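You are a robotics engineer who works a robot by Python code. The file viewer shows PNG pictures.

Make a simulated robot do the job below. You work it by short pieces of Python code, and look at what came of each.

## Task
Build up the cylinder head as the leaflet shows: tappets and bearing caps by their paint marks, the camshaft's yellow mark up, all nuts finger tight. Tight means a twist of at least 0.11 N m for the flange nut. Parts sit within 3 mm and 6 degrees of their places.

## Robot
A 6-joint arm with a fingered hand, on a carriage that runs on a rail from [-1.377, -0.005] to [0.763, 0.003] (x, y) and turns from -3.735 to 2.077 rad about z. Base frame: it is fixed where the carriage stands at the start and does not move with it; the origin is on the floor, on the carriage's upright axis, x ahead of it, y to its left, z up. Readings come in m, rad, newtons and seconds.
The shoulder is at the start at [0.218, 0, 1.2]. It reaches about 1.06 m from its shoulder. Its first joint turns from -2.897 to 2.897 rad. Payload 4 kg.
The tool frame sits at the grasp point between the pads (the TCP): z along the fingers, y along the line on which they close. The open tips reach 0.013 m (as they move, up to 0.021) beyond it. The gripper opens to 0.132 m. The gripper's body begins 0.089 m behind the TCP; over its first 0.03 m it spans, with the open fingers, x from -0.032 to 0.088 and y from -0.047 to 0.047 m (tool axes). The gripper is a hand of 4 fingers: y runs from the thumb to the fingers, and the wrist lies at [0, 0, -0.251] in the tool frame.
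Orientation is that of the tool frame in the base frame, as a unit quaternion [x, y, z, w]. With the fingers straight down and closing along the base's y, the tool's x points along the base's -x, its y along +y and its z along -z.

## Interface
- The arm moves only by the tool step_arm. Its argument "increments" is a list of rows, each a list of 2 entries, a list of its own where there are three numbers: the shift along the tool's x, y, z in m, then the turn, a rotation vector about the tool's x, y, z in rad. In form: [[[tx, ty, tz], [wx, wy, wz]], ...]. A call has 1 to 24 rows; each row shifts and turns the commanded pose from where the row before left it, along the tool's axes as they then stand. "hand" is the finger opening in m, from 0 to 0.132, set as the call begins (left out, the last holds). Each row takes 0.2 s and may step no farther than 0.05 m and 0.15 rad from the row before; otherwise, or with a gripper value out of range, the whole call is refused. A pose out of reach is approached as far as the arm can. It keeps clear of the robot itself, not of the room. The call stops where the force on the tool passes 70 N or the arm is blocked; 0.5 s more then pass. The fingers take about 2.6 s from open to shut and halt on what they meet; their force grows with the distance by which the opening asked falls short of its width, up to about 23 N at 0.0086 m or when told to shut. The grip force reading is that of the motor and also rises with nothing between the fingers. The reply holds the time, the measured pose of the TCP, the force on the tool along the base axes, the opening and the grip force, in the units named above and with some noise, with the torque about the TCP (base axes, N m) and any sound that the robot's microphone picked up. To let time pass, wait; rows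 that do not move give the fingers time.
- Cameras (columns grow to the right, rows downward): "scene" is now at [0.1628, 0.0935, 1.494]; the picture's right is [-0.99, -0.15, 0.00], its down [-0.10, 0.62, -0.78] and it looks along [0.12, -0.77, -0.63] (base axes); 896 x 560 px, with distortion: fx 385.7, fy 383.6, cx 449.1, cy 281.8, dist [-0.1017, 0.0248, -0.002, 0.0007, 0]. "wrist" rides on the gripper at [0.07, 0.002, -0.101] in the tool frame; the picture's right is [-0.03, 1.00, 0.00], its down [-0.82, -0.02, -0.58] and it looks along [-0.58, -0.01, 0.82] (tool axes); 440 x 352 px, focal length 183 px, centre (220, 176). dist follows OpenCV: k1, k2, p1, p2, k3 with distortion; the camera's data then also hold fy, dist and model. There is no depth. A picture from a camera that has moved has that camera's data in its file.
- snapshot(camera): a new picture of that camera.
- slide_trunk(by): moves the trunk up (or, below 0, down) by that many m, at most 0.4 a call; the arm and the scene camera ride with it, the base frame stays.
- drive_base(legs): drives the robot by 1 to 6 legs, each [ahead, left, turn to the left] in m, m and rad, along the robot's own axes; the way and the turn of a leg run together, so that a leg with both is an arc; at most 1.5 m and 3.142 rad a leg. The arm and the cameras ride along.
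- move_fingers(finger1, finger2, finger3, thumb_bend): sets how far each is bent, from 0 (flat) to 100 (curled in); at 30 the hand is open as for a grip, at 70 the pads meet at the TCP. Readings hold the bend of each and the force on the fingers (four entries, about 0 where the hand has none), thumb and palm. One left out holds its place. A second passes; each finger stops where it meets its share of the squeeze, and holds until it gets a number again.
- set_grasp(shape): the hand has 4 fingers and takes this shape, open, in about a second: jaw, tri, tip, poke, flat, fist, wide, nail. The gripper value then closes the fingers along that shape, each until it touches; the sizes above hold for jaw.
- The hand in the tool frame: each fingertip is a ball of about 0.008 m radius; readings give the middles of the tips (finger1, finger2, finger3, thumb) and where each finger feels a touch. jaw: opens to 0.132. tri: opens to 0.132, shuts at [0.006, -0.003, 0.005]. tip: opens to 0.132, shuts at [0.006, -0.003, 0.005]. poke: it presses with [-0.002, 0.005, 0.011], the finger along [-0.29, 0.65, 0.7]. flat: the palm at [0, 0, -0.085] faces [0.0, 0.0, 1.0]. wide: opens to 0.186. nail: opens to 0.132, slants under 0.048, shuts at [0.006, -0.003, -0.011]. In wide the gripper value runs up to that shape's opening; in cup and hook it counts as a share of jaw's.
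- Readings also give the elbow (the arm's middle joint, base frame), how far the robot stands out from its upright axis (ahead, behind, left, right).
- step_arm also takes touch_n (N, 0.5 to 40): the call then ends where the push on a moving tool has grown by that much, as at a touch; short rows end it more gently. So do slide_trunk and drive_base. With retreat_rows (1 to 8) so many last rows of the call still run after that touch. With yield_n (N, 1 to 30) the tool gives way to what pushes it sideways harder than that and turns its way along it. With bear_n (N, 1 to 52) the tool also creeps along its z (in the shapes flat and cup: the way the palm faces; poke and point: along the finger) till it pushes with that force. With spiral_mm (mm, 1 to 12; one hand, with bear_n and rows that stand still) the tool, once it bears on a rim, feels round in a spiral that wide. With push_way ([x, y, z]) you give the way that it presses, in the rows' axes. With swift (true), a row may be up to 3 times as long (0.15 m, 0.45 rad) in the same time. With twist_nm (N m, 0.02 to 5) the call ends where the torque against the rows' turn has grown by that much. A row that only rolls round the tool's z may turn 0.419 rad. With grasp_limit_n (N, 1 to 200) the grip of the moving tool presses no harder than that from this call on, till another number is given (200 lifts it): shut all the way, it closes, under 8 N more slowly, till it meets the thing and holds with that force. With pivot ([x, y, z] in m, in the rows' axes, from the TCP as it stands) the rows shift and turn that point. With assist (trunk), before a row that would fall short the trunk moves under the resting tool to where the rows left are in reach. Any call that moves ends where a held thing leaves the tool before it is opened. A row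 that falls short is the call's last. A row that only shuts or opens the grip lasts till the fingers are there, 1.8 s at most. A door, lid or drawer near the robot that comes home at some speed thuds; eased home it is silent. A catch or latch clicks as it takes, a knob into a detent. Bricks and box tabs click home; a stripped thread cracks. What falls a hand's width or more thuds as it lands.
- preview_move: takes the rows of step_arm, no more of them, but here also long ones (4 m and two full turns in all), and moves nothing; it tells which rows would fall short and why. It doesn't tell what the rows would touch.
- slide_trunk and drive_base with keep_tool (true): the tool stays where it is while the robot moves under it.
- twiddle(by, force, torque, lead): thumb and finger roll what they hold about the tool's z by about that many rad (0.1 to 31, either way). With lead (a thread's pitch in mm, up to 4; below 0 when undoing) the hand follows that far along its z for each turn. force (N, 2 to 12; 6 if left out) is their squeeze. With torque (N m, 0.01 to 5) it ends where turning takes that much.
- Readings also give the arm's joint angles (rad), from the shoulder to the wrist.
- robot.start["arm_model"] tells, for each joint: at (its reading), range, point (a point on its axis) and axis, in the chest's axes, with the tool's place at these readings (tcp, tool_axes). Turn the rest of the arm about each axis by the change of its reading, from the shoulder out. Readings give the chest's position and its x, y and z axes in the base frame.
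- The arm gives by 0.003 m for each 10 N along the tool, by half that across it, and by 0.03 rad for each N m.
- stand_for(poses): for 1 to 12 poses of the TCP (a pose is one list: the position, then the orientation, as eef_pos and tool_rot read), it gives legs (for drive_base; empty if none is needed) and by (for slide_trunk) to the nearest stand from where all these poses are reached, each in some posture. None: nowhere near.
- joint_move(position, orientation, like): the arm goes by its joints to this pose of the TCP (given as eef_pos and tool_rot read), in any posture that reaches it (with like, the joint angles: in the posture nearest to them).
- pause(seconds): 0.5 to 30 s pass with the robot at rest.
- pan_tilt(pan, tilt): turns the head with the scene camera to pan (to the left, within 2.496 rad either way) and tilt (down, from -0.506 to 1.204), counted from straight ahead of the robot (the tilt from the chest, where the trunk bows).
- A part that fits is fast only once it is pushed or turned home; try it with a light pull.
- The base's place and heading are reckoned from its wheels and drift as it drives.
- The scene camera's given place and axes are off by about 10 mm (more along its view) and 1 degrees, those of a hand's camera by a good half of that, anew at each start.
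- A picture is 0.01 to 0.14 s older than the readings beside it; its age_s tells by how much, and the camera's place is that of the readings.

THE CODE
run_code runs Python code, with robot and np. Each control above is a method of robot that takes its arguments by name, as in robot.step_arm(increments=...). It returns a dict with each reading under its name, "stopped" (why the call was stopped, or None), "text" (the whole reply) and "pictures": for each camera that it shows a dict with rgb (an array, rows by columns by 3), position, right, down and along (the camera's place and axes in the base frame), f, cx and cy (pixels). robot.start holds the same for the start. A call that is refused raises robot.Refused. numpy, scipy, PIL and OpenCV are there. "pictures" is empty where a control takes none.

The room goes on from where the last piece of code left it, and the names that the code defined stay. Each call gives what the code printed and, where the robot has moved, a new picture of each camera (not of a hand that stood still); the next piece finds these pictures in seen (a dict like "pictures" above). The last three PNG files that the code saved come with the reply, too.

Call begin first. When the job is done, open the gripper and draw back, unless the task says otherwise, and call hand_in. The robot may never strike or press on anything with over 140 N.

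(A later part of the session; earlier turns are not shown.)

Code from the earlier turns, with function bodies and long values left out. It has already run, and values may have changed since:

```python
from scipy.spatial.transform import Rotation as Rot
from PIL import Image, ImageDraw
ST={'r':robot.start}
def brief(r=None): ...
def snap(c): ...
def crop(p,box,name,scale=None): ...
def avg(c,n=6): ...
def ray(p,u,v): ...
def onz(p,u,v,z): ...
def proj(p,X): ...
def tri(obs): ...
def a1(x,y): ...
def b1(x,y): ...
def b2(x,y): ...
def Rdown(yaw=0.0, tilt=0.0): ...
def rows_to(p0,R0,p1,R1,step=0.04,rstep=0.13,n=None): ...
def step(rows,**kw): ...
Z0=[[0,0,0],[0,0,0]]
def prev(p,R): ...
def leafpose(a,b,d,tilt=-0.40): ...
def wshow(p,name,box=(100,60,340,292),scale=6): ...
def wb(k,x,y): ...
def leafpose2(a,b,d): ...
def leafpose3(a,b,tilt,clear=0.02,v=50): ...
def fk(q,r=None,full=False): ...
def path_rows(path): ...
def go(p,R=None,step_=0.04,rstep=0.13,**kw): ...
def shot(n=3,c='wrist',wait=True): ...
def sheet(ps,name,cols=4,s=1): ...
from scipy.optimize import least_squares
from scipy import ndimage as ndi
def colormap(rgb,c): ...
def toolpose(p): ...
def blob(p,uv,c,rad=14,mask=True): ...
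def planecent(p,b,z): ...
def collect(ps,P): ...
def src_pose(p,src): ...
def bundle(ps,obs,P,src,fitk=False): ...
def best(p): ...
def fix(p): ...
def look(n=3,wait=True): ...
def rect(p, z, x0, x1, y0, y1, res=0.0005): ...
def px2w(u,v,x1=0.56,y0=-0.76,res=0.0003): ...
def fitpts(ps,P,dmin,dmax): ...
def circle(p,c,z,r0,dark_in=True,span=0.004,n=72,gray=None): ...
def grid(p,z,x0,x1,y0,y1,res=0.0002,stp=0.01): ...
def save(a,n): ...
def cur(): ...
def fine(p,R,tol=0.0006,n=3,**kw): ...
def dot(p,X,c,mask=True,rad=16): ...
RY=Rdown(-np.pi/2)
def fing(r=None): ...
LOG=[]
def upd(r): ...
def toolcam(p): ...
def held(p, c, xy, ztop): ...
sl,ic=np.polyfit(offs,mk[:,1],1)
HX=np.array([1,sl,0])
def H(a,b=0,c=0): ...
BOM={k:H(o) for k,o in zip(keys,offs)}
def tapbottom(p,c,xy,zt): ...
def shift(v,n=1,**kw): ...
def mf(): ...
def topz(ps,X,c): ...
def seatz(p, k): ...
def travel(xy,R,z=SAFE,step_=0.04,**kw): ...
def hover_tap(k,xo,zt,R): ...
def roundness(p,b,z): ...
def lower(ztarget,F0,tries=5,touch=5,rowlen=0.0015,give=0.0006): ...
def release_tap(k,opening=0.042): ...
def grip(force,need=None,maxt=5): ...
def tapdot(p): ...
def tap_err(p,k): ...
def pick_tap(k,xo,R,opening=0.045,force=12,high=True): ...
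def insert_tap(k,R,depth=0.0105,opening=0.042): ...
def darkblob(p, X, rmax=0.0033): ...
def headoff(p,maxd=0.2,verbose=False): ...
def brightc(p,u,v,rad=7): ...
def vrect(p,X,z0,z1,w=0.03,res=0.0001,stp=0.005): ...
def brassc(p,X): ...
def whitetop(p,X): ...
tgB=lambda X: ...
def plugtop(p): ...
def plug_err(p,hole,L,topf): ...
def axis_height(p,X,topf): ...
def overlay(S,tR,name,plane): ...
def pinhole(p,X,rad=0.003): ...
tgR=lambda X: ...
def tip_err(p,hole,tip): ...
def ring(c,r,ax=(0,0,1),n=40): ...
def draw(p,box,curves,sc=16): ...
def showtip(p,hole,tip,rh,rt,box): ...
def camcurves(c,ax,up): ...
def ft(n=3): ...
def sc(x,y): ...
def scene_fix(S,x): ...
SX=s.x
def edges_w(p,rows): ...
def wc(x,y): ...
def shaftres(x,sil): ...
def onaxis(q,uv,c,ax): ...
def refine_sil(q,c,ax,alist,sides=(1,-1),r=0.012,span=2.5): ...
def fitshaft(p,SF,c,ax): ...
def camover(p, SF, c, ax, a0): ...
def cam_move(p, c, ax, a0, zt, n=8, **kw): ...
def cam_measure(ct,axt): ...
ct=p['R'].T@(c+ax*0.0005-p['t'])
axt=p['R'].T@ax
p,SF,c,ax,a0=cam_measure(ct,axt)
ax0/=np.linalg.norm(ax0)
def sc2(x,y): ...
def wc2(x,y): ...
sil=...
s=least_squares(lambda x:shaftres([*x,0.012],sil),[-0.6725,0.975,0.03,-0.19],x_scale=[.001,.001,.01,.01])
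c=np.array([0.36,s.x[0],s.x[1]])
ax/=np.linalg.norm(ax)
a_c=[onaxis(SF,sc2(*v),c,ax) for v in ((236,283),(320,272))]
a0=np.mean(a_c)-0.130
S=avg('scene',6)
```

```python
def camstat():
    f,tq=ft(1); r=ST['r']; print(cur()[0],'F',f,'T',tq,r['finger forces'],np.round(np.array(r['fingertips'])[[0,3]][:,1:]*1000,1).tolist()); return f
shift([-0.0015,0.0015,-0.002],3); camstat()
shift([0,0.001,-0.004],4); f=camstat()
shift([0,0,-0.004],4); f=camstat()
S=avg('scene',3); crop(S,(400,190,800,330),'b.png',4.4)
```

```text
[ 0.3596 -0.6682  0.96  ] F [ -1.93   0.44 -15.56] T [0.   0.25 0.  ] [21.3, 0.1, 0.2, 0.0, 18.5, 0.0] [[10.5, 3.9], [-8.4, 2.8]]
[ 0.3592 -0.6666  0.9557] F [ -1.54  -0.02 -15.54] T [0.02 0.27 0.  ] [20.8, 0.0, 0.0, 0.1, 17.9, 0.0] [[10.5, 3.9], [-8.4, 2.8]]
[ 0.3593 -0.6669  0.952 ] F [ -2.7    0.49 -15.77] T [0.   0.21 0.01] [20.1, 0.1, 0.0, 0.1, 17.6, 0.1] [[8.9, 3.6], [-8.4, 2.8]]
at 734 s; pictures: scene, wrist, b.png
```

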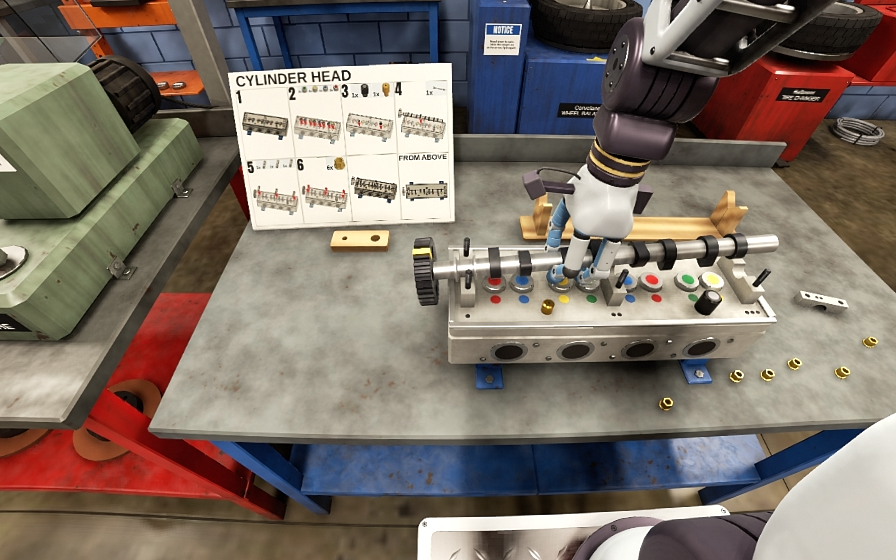

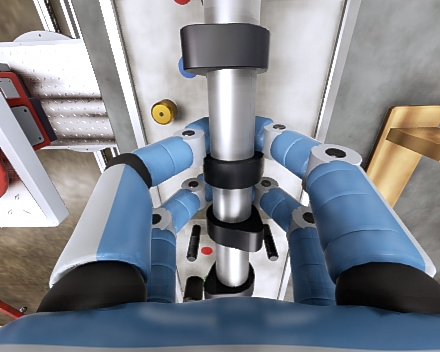

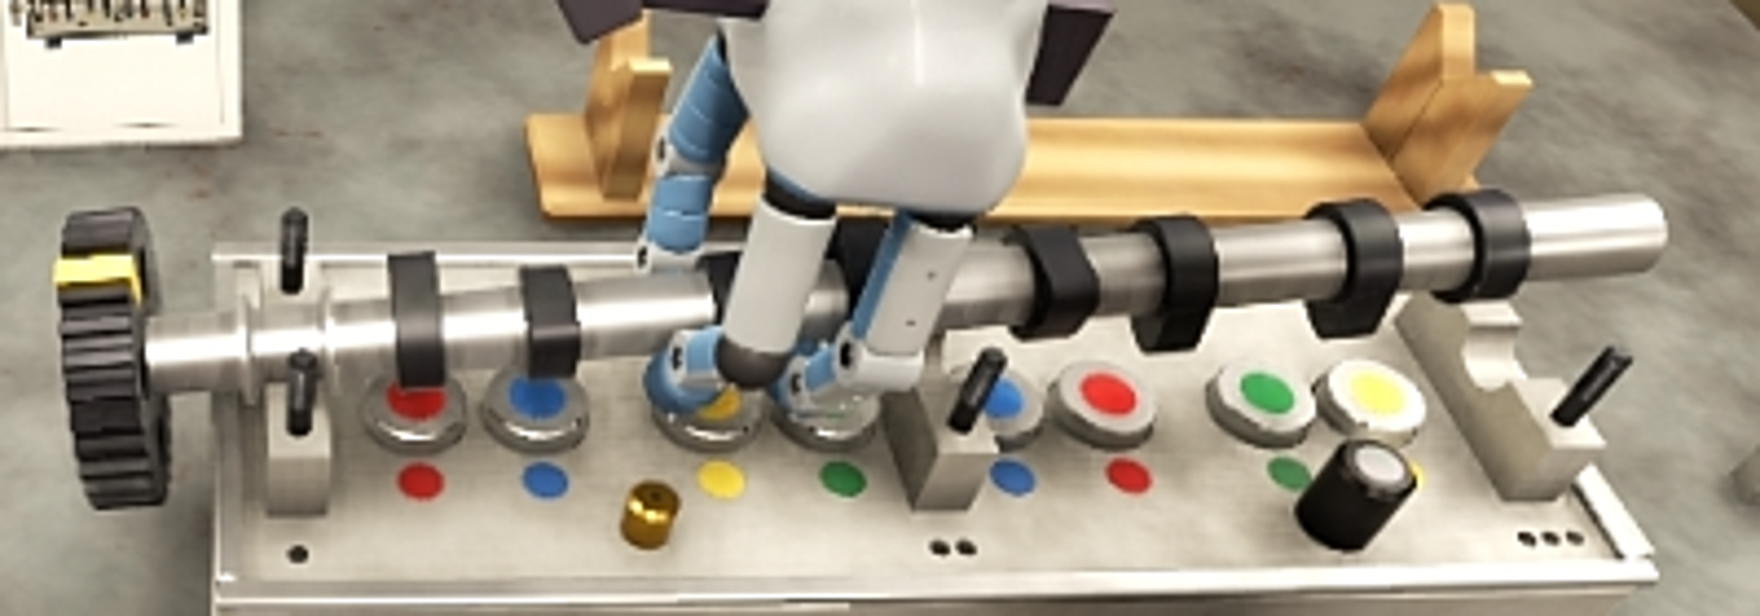

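```python
def cam_fit2(c,ax):
    p=look(); SF=scene_fix(avg('scene',4),SX)
    for it in range(4):
        sil=refine_sil(p,c,ax,[0.045,0.04,0.035,0.025,0.02,-0.018,-0.055,-0.062],span=4 if it==0 else 2)+refine_sil(SF,c,ax,[0.165,0.16,0.155,0.108,0.078,0.045,-0.07,-0.108,-0.15,-0.16,-0.2,-0.24,-0.25],span=3 if it==0 else 1.6)
        s=least_squares(lambda x:shaftres([*x,0.012],sil),[c[1],c[2],ax[1],ax[2]],x_scale=[.001,.001,.01,.01],loss='cauchy',f_scale=0.4)
        c=np.array([0.36,s.x[0],s.x[1]]); ax=np.array([1,s.x[2],s.x[3]]); ax/=np.linalg.norm(ax)
    # axial place from the dark lobes 1 and 2 in the scene picture
    aa=np.arange(0.03,0.125,0.0002); v=SF['position']-c; v-=ax*(v@ax); v/=np.linalg.norm(v); g=SF['rgb'].astype(float).mean(2)
    uv=np.array([proj(SF,c+ax*a+v*0.014) for a in aa]); pr=ndi.map_coordinates(g,[uv[:,1],uv[:,0]],order=1)
    sc_=[(pr[(np.abs(aa-a0-0.054)<0.007)|(np.abs(aa-a0-0.092)<0.007)].mean(),a0) for a0 in np.arange(-0.006,0.01,0.0002)]; a0=min(sc_)[1]
    J=[c+ax*(a0+a) for a in(0.130,-0.065,-0.260)]
    print('axis',c,ax,'res',np.median(np.abs(s.fun)).round(2),'a0',round(a0,4)); print(' journals vs seats',[np.round((j-H(a,0,0.0277))*1000,1) for j,a in zip(J,(0.195,0,-0.195))])
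    camover(p,SF,c,ax,a0); return p,SF,c,ax,a0
ax0=np.array([1,0.01,-0.10]); p,SF,c,ax,a0=cam_fit2(np.array([0.36,-0.6685,0.969]),ax0/np.linalg.norm(ax0))
```

```text
axis [ 0.36   -0.6685  0.9675] [ 0.9935  0.008  -0.1133] res 0.24 a0 0.003
 journals vs seats [array([1.4, 0.4, 4.5]), array([ 2.7, -0.4, 26.6]), array([ 3.9, -1.1, 48.6])]
at 735 s; pictures: scene, wrist, a.png, b.png
```

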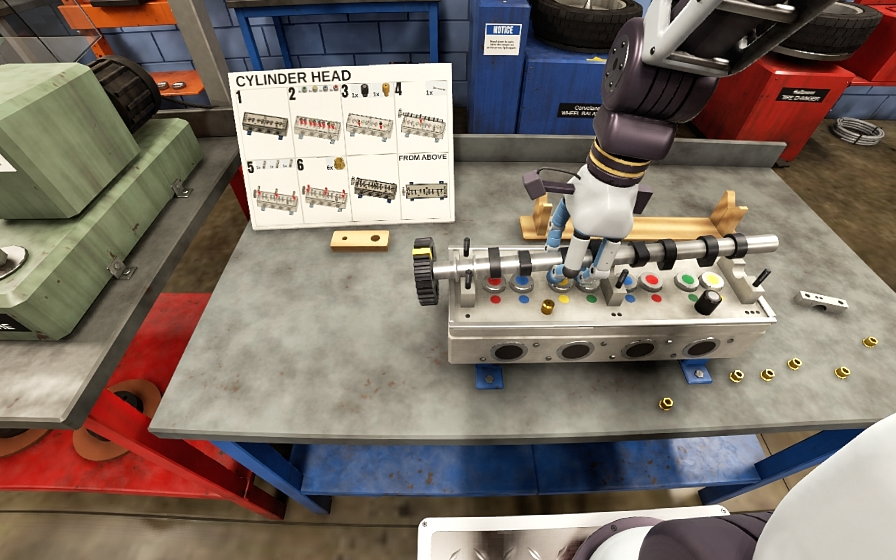

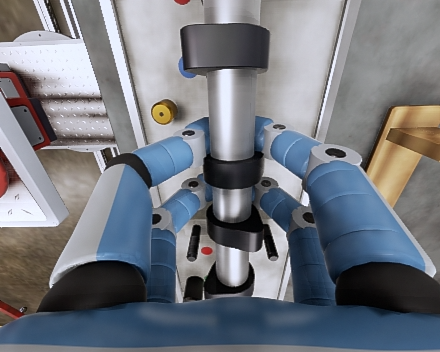

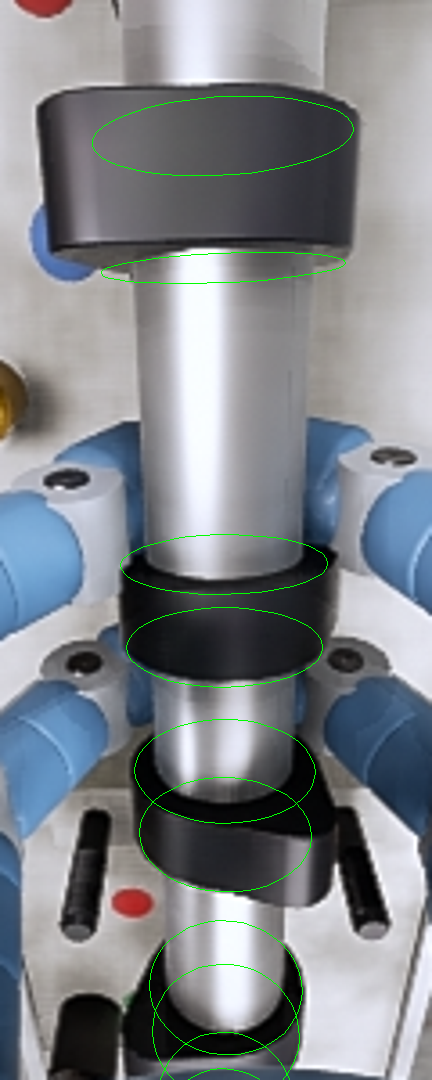

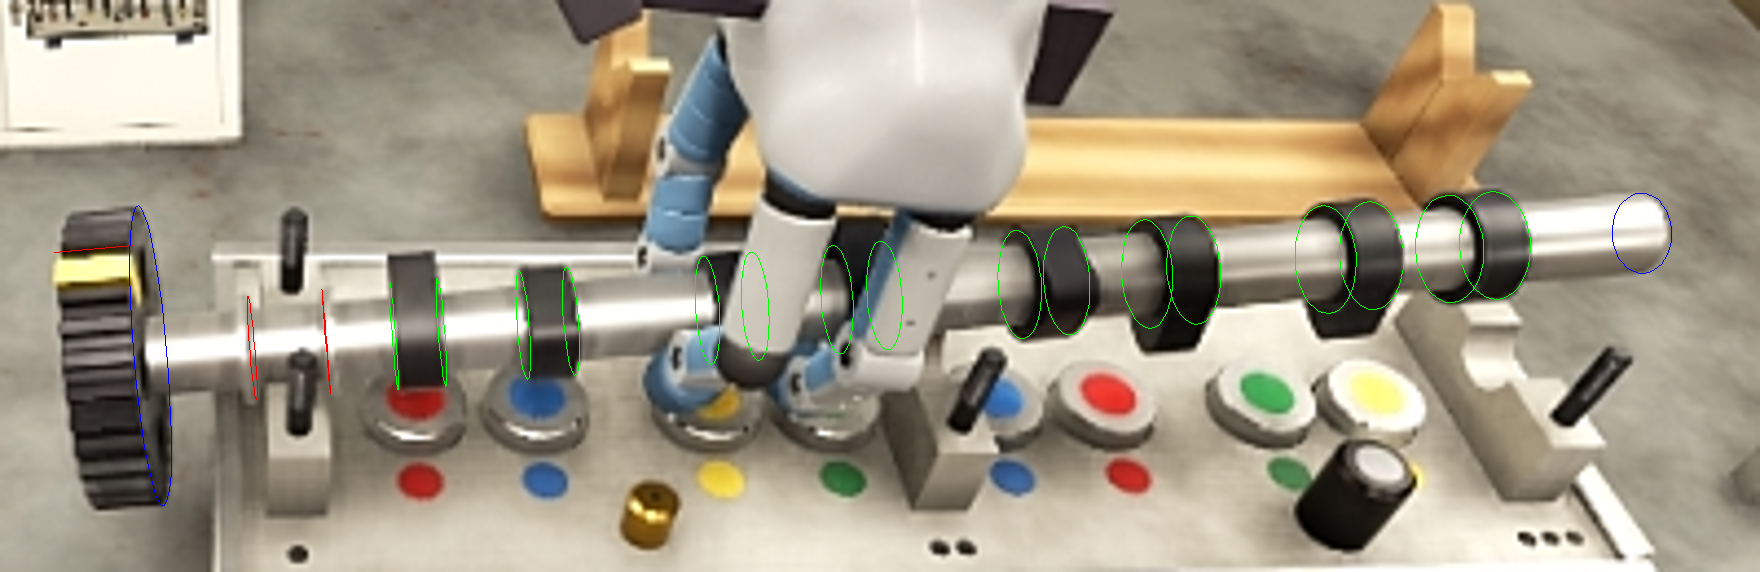

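```python
shift([-0.0015,0,-0.0005],3); camstat()
for i in range(3):
    shift([-0.0003,0,-0.003],4); f=camstat()
    if f[2]>-11 or abs(f[0])>5: break
t=cur()[0]; zc_=c[2]+(t[2]-p['t'][2])*1.15; ax0=np.array([1,0.006,(0.950-zc_)/0.131]); p,SF,c,ax,a0=cam_fit2(np.array([0.36,-0.6685,zc_]),ax0/np.linalg.norm(ax0))
```

```text
[ 0.3583 -0.6669  0.9504] F [ -0.49   0.24 -15.89] T [0.03 0.26 0.07] [21.0, 0.0, 0.0, 0.0, 17.9, 0.1] [[8.9, 3.6], [-8.4, 2.8]]
[ 0.358 -0.667  0.948] F [ -1.16   0.13 -15.91] T [0.   0.25 0.04] [20.1, 0.0, 0.0, 0.1, 17.5, 0.2] [[8.9, 3.6], [-8.4, 2.8]]
[ 0.358  -0.6672  0.946 ] F [ -1.2   -0.22 -16.25] T [0.03 0.25 0.04] [19.8, 0.1, 0.0, 0.0, 17.1, 0.0] [[8.2, 4.2], [-8.4, 2.8]]
[ 0.3567 -0.6662  0.9427] F [  0.73   0.41 -16.02] T [0.04 0.27 0.03] [19.5, 0.0, 0.0, 0.0, 16.7, 0.0] [[6.9, 4.0], [-8.7, 2.7]]
axis [ 0.36   -0.6675  0.9597] [ 0.9969 -0.0012 -0.0788] res 0.29 a0 0.0008
 journals vs seats [array([-0.3,  0.2,  1.4]), array([ 0.3,  1.3, 16.8]), array([ 0.9,  2.3, 32.1])]
at 741 s; pictures: scene, wrist, a.png, b.png
```

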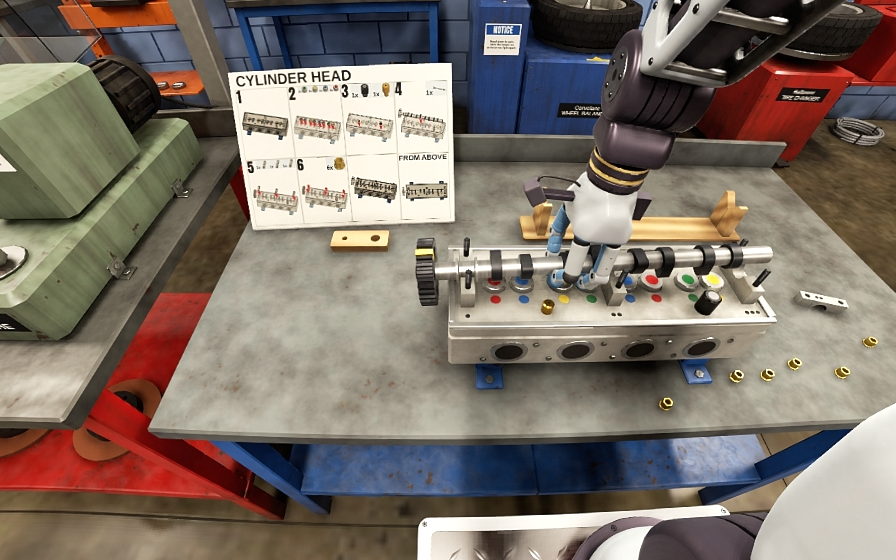

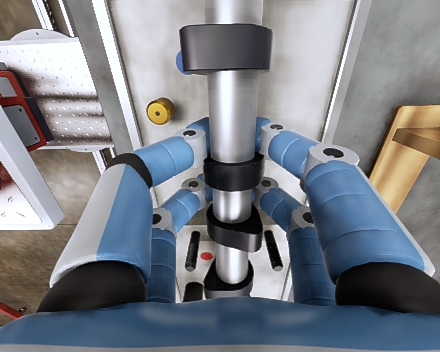

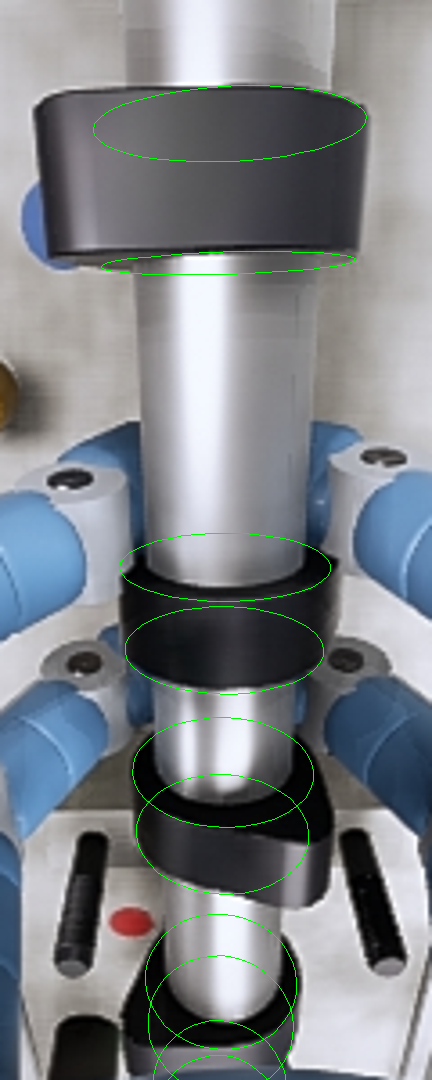

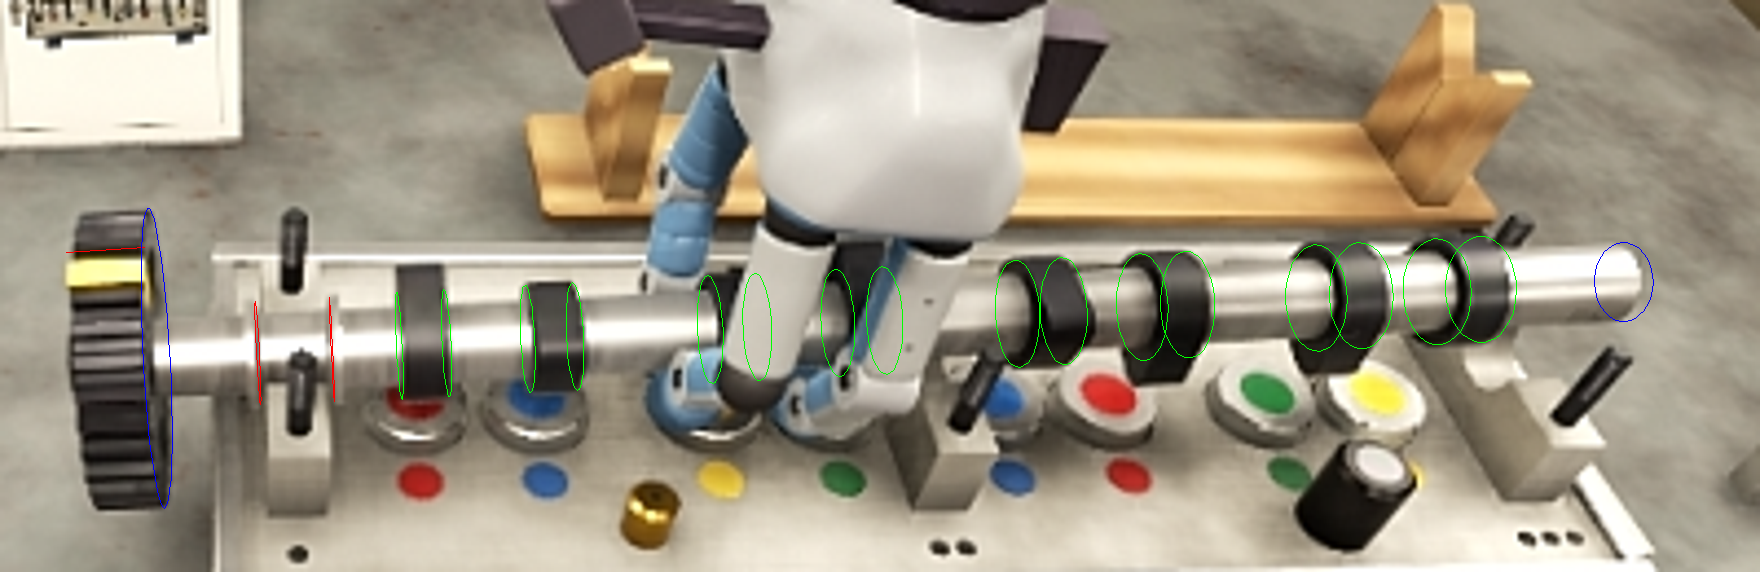

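```python
shift([0.0003,-0.0006,-0.003],4); f=camstat()
for i in range(4):
    ff=ST['r']['finger forces']
    if f[2]>-12 or ff[1]>1 or ff[2]>1: break
    shift([0,0,-0.0013],2); f=camstat()
fing()
t=cur()[0]; zc_=c[2]+(t[2]-p['t'][2])*1.15; ax0=np.array([1,0.004,(0.949-zc_)/0.131]); p,SF,c,ax,a0=cam_fit2(np.array([0.36,-0.6682,zc_]),ax0/np.linalg.norm(ax0))
```

```text
[ 0.3572 -0.6671  0.9397] F [ -0.68   0.24 -15.3 ] T [0.04 0.19 0.12] [19.2, 0.1, 0.0, 0.0, 16.7, 0.0] [[6.3, 3.2], [-8.7, 2.7]]
[ 0.3572 -0.6673  0.9391] F [ -0.54   0.34 -14.89] T [0.01 0.21 0.07] [19.2, 0.1, 0.1, 0.0, 16.5, 0.0] [[6.3, 3.2], [-8.7, 2.7]]
[ 0.3573 -0.6674  0.9388] F [  0.76   0.9  -10.4 ] T [0.02 0.29 0.11] [19.1, 0.0, 0.0, 0.0, 16.6, 0.0] [[6.3, 3.2], [-8.7, 2.7]]
 tips [[0.0182, 0.0063, 0.0032], [-0.0181, 0.0044, 0.0001], [-0.0184, -0.0029, 0.0002], [0.018, -0.0087, 0.0027]] ff [19.1, 0.0, 0.0, 0.0, 16.6, 0.0] bend [71.0, 73.0, 73.0, 68.0]
  > mean force: [0.76, 0.9, -10.4]
  > touch: [[0.0189, 0.0082, -0.0038], -, -, [0.019, -0.0081, -0.0057]]
axis [ 0.36   -0.6687  0.9556] [ 0.9988  0.0081 -0.0492] res 0.18 a0 0.0008
 journals vs seats [array([-0.1,  0.2,  1.1]), array([ 0.1, -0.5, 10.7]), array([ 0.4, -1.3, 20.3])]
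at 746 s; pictures: scene, wrist, a.png, b.png
```

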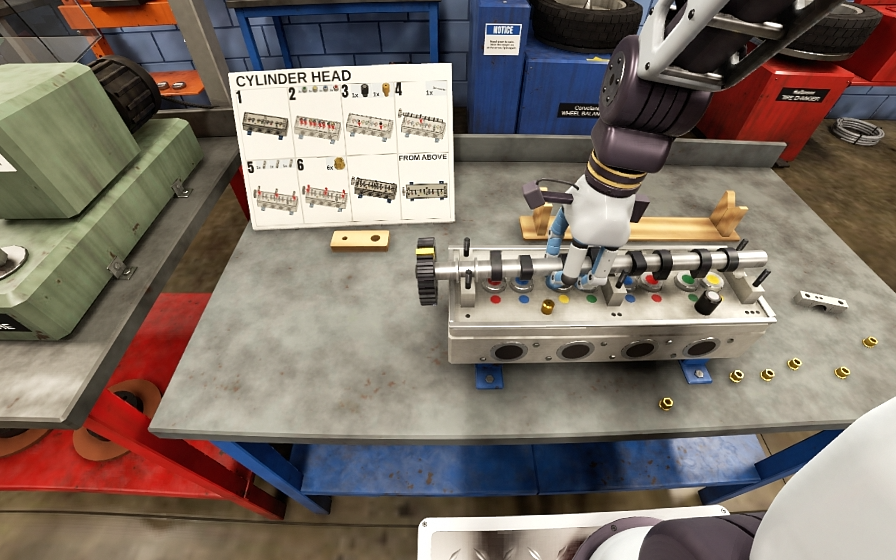

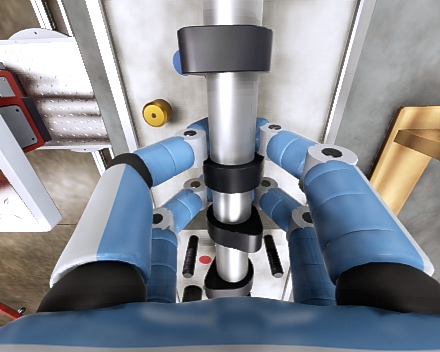

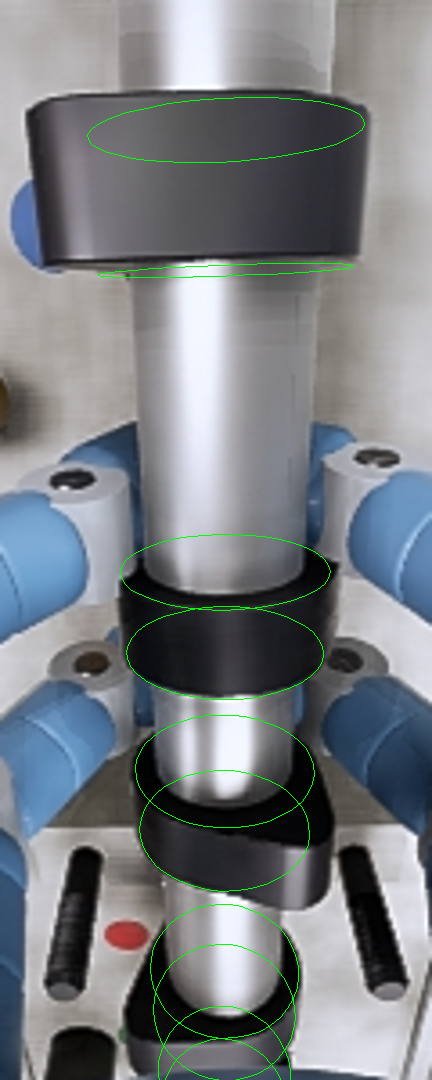

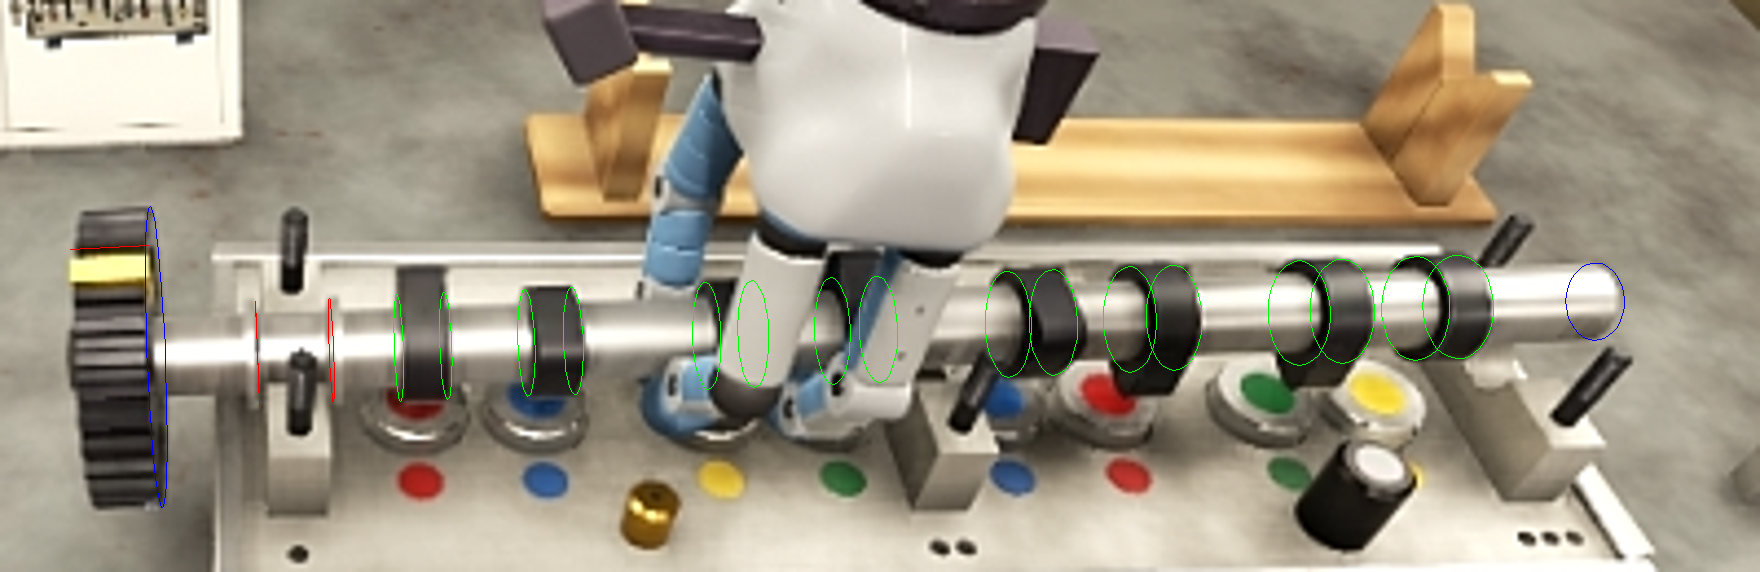

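```python
shift([0,0,0.002],2); camstat()
for w in (0.004,0.008,0.012,0.016,0.020,0.024,0.030,0.038):
    step([Z0]*2,hand=w); print(w,ST['r']['width'],end=' '); f=camstat()
    if f[2]>4: shift([0,0,0.0015]); camstat()
p,SF,c,ax,a0=cam_fit2(np.array([0.36,-0.6684,0.949]),HX/np.linalg.norm(HX))
```

```text
[ 0.3572 -0.6672  0.939 ] F [ -0.57   0.42 -14.65] T [0.04 0.22 0.08] [19.5, 0.0, 0.0, 0.0, 16.8, 0.0] [[6.3, 3.2], [-8.7, 2.7]]
0.004 0.0082 [ 0.3576 -0.6674  0.9392] F [  0.23   0.33 -14.21] T [0.   0.1  0.03] [12.9, 3.8, 2.9, 0.0, 8.5, 0.0] [[7.7, 2.5], [-9.3, 2.9]]
0.008 0.009 [ 0.3573 -0.668   0.9386] F [ 0.24  0.16 -1.27] T [-0.02  0.16  0.06] [10.0, 12.2, 6.1, 0.0, 3.8, 0.0] [[8.4, 4.2], [-9.6, 4.1]]
0.012 0.0131 [ 0.3577 -0.6675  0.9387] F [ 0.34  1.27 -1.31] T [-0.02  0.14 -0.01] [11.0, 8.7, 5.3, 0.1, 3.0, 0.0] [[8.4, 3.7], [-10.5, 4.0]]
0.016 0.0174 [ 0.3574 -0.668   0.9383] F [0.27 0.52 0.02] T [-0.06  0.18 -0.02] [5.9, 11.2, 9.9, 0.0, 2.0, 0.0] [[12.6, 3.9], [-13.3, 2.3]]
0.02 0.021 [ 0.3576 -0.6676  0.9381] F [-0.07 -0.23 -1.5 ] T [-0.02  0.08 -0.04] [7.0, 9.5, 9.3, 0.0, 0.7, 0.1] [[12.0, 3.4], [-14.7, 3.3]]
0.024 0.0247 [ 0.3572 -0.6676  0.939 ] F [-0.16  0.3  -0.19] T [ 0.   -0.02 -0.02] [0.0, 0.0, 0.0, 0.0, 0.1, 0.0] [[20.1, 5.1], [-20.0, 5.3]]
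0.03 0.0301 [ 0.3572 -0.6676  0.939 ] F [ 0.   -0.15 -0.26] T [ 0.   -0.02 -0.02] [0.0, 0.0, 0.0, 0.0, 0.0, 0.0] [[22.2, 5.3], [-22.9, 4.6]]
0.038 0.0377 [ 0.3572 -0.6676  0.939 ] F [-0.16  0.32  0.44] T [-0.03  0.    0.02] [0.0, 0.0, 0.0, 0.0, 0.0, 0.0] [[27.5, 5.1], [-27.1, 5.2]]
axis [ 0.36   -0.6678  0.9495] [ 0.9998 -0.0093 -0.0177] res 0.19 a0 0.0002
 journals vs seats [array([-0.6, -1.2, -0.8]), array([-0.5,  1.4,  2.7]), array([-0.5,  4. ,  6.1])]
at 759 s; pictures: scene, wrist, a.png, b.png
```

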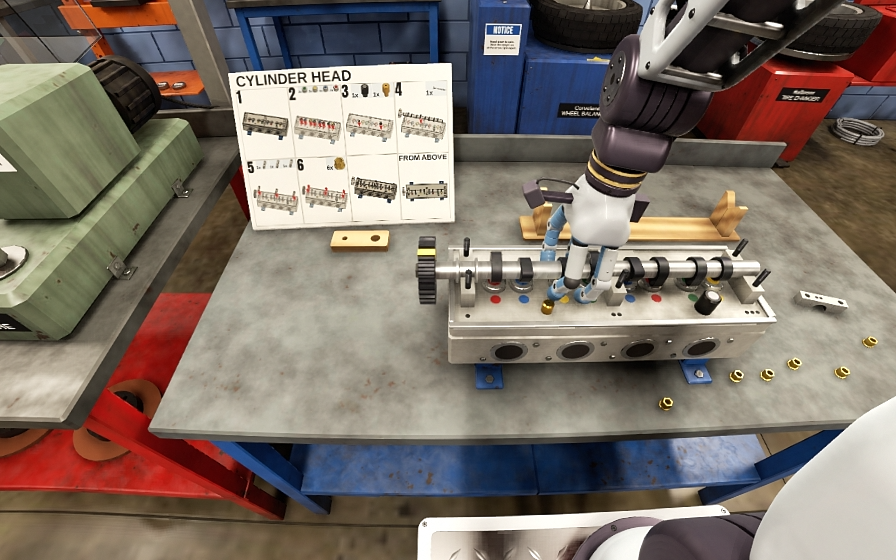

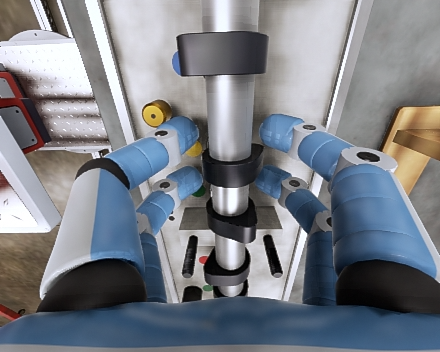

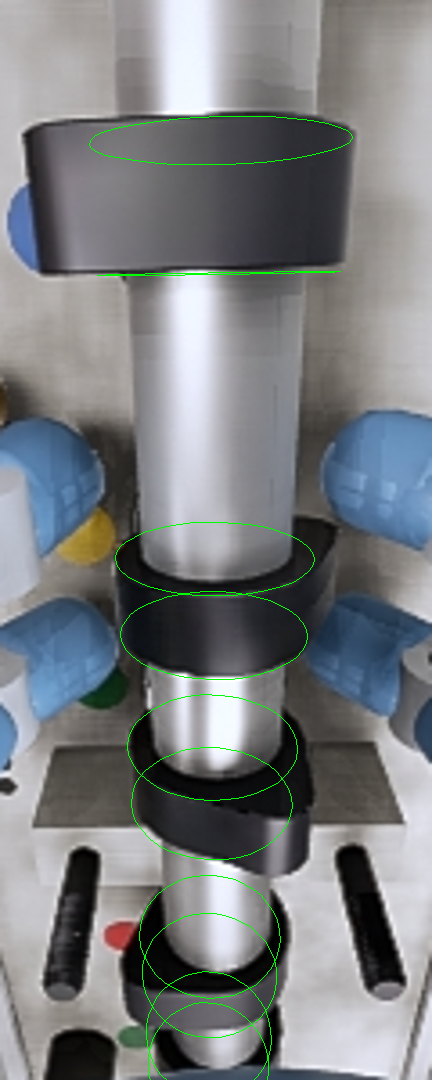

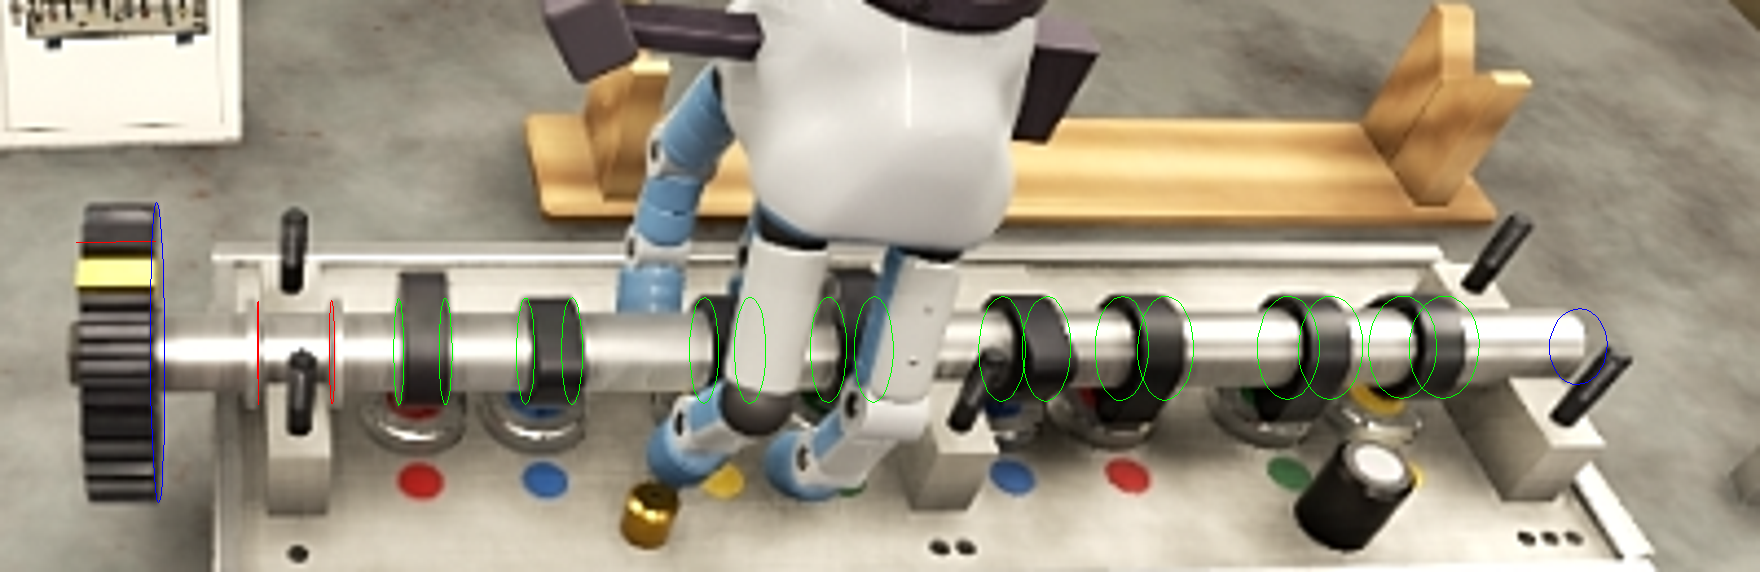

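```python
step([Z0],hand=0.044); shift([0,0,0.03],6,touch_n=4); go([0.36,-0.668,1.03],RY); step([Z0],hand=0.10)
MV=[]
for p_,R_ in [([0.12,-0.669,1.02],RY),([0.30,-0.668,1.02],RY),([0.50,-0.668,1.04],RY),([0.59,-0.668,1.03],RY)]:
    go(p_,R_); MV.append(look())
def markangle(p):
    # roll of the yellow tooth, from its top face's y; + toward the robot (+y)
    e=headoff(p,0.35); e=np.zeros(3) if e is None else e
    X=H(0.2465,0,0.0277+0.045); im,xs,ys=rect(p,X[2],X[0]-0.006,X[0]+0.006,X[1]-0.03,X[1]+0.03,0.0001)
    m=np.clip(colormap(im,'y').mean(1)-30,0,None); m=m>m.max()*0.5; y=ys[m].mean()-e[1]
    return np.degrees(np.arcsin((y-X[1])/0.045)),m.sum()*0.1,e
print([markangle(q) for q in MV[2:]])
cs=lambda e:camcurves(H(0,0,0.0277)+e,HX,None)+[([H(a,s_*0.012,0.0277)+e for a in(-0.21,0.23)],(0,255,255)) for s_ in(1,-1)]+[(ring(H(a,0,0.0277)+e,0.016,HX),(0,255,0)) for a in(-0.164,-0.15,-0.126,-0.112)]
save(np.hstack([draw(q,(160,0,300,260),cs(np.zeros(3)),3.2) for q in MV]),'a.png')
SF=scene_fix(avg('scene',3),SX); camover(MV[1],SF,H(0.065,0,0.0277),HX,0.0); Image.open('b.png').save('c.png')
save(np.hstack([draw(q,(160,0,300,260),cs(np.zeros(3)),3.2) for q in MV]),'a.png')
```

```text
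[(np.float64(10.771812030750503), np.float64(5.2), array([ 0.0003, -0.0002, -0.    ])), (np.float64(13.140331017913178), np.float64(9.4), array([ 0.0004, -0.0003,  0.    ]))]
at 772 s; pictures: scene, wrist, b.png, c.png, a.png
```

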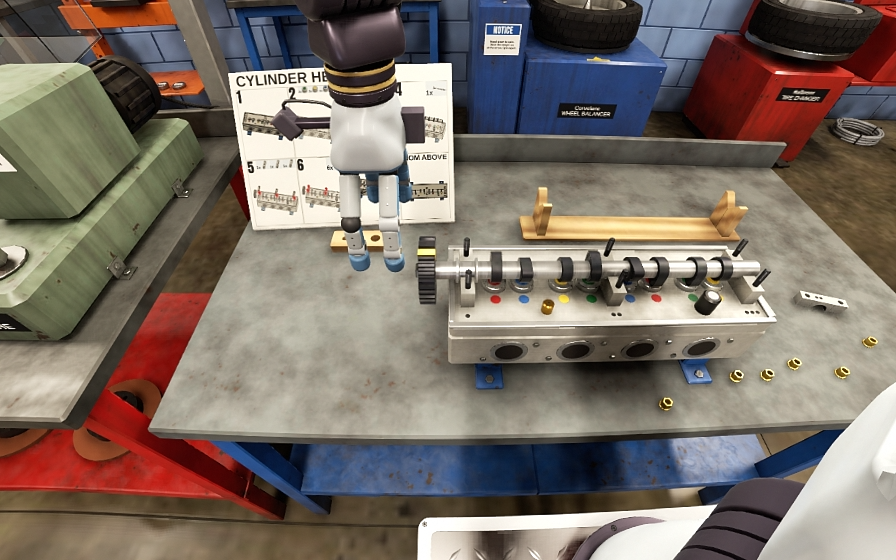

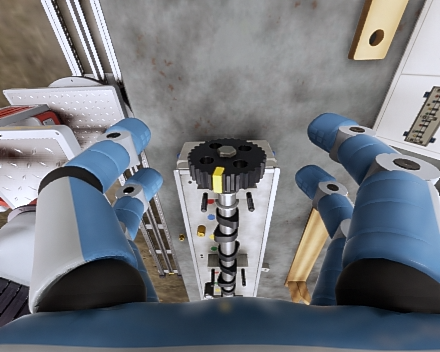

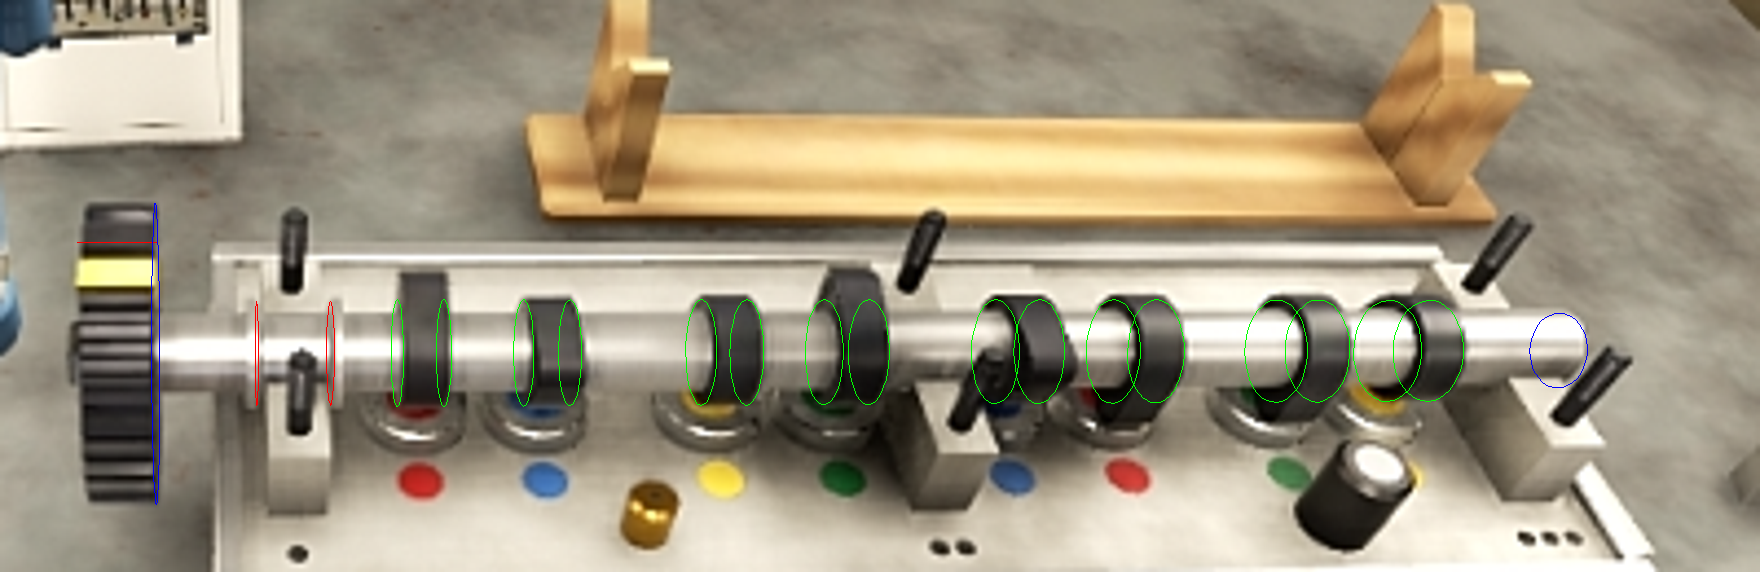

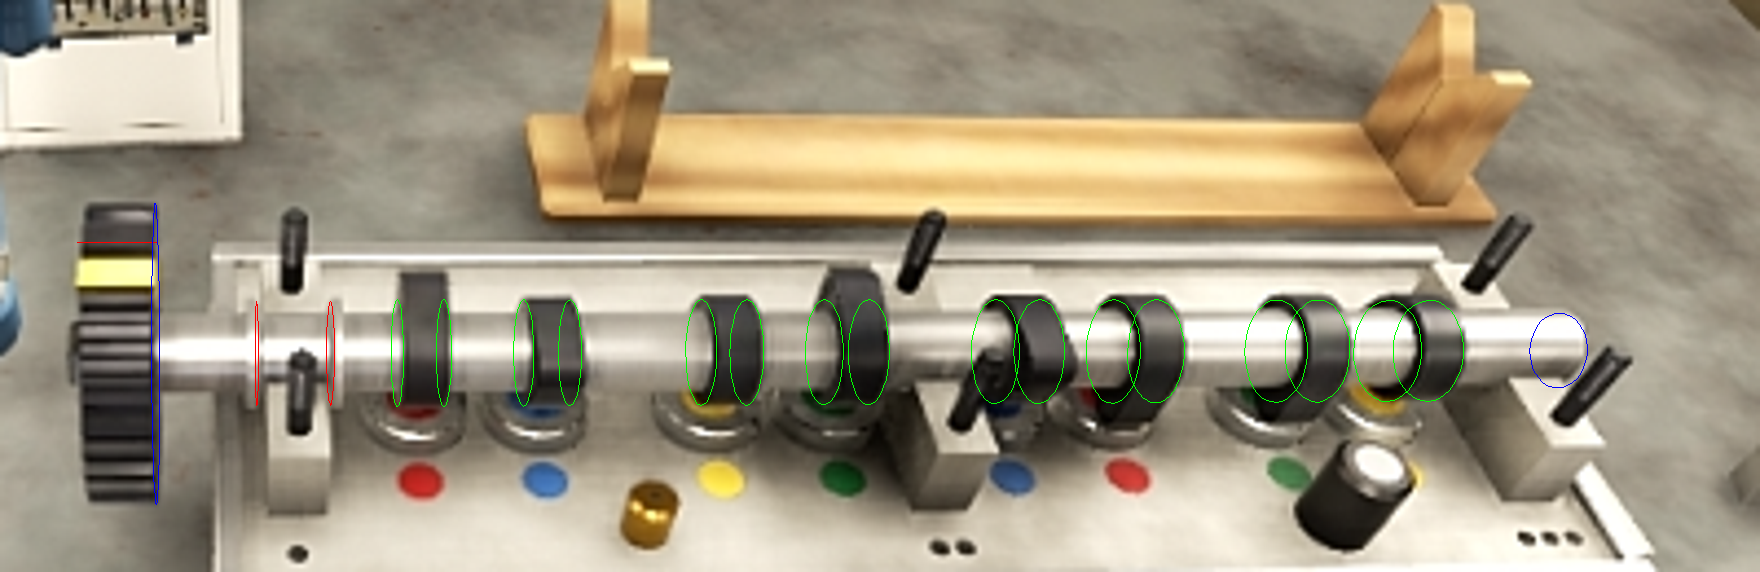

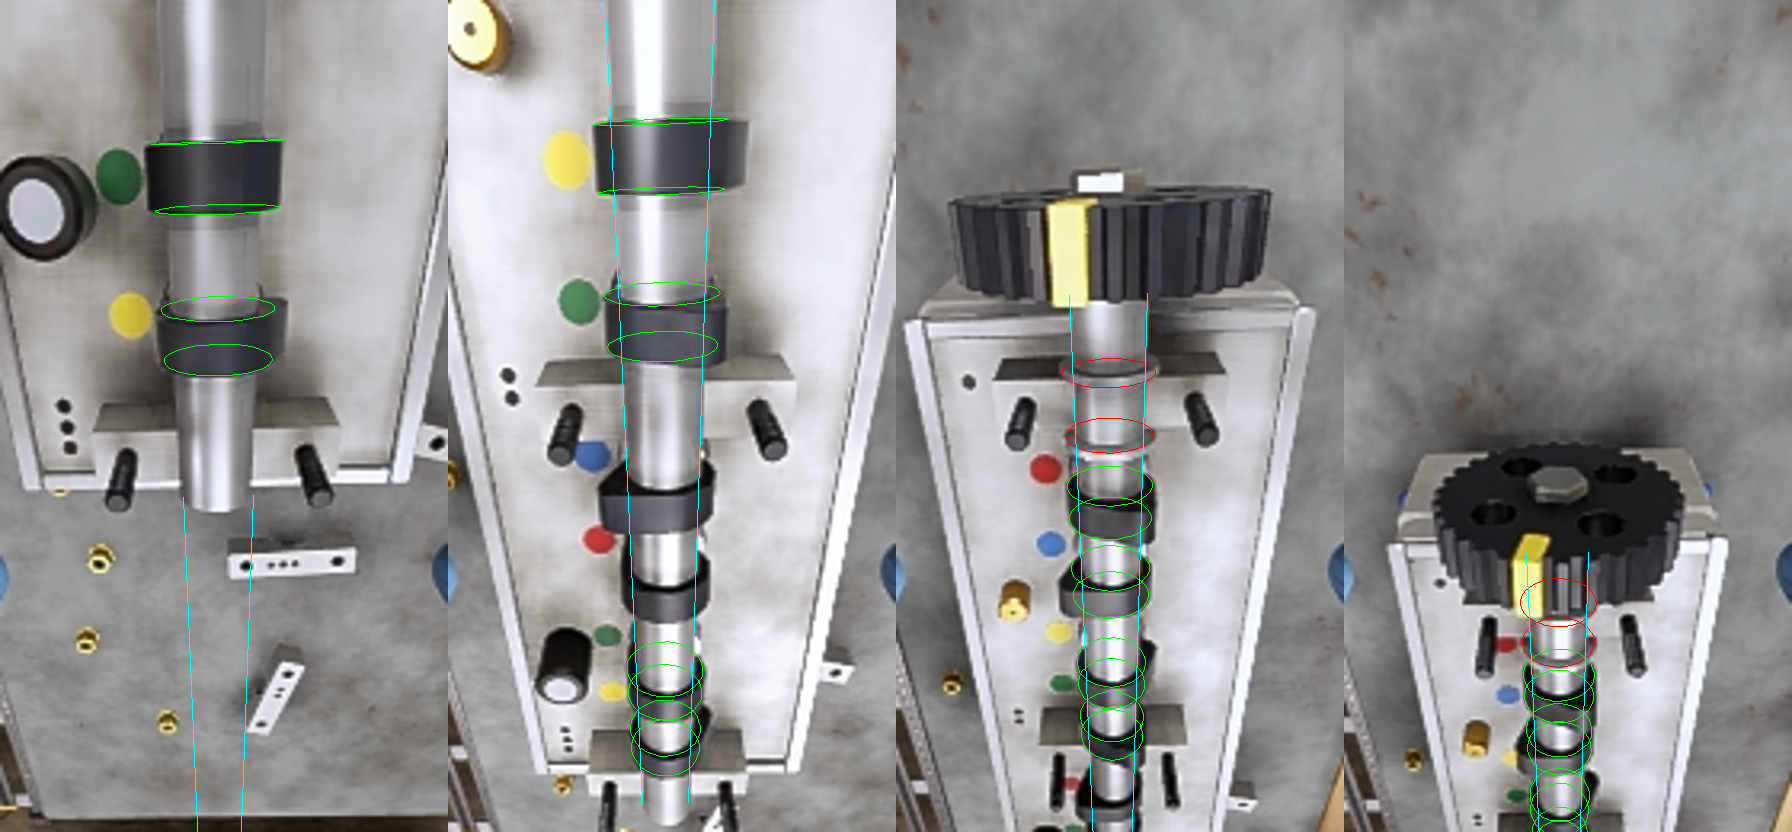

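```python
AXP=H(0.246,0,0.0277); Rg=Rdown(sl)
go([AXP[0],AXP[1],1.04],RY); go([AXP[0],AXP[1],1.04],Rg,hand=0.038); step([Z0])
go(AXP+[0,0,0.065],Rg,step_=0.01); print(fine(AXP+[0,0,0.065],Rg,n=2)); A=look(); print(markangle(A))
r=go(AXP+[0,0,0.035],Rg,step_=0.004,touch_n=4); B=look(); print(B['t']-AXP)
cs=[(ring(AXP+HX*s_,0.045,HX),(0,255,0)) for s_ in (-0.011,0.011)]
save(np.hstack([draw(q,(130,60,330,280),cs,4) for q in (A,B)]),'a.png')
```

```text
(array([-1.4437,  0.4754, -0.5921]), array([-0.3405, -2.5018, -0.7398]))
(np.float64(13.148287991158423), np.float64(8.8), array([0.0001, 0.0003, 0.    ]))
[0.0003 0.0001 0.0344]
at 781 s; pictures: scene, wrist, a.png
```

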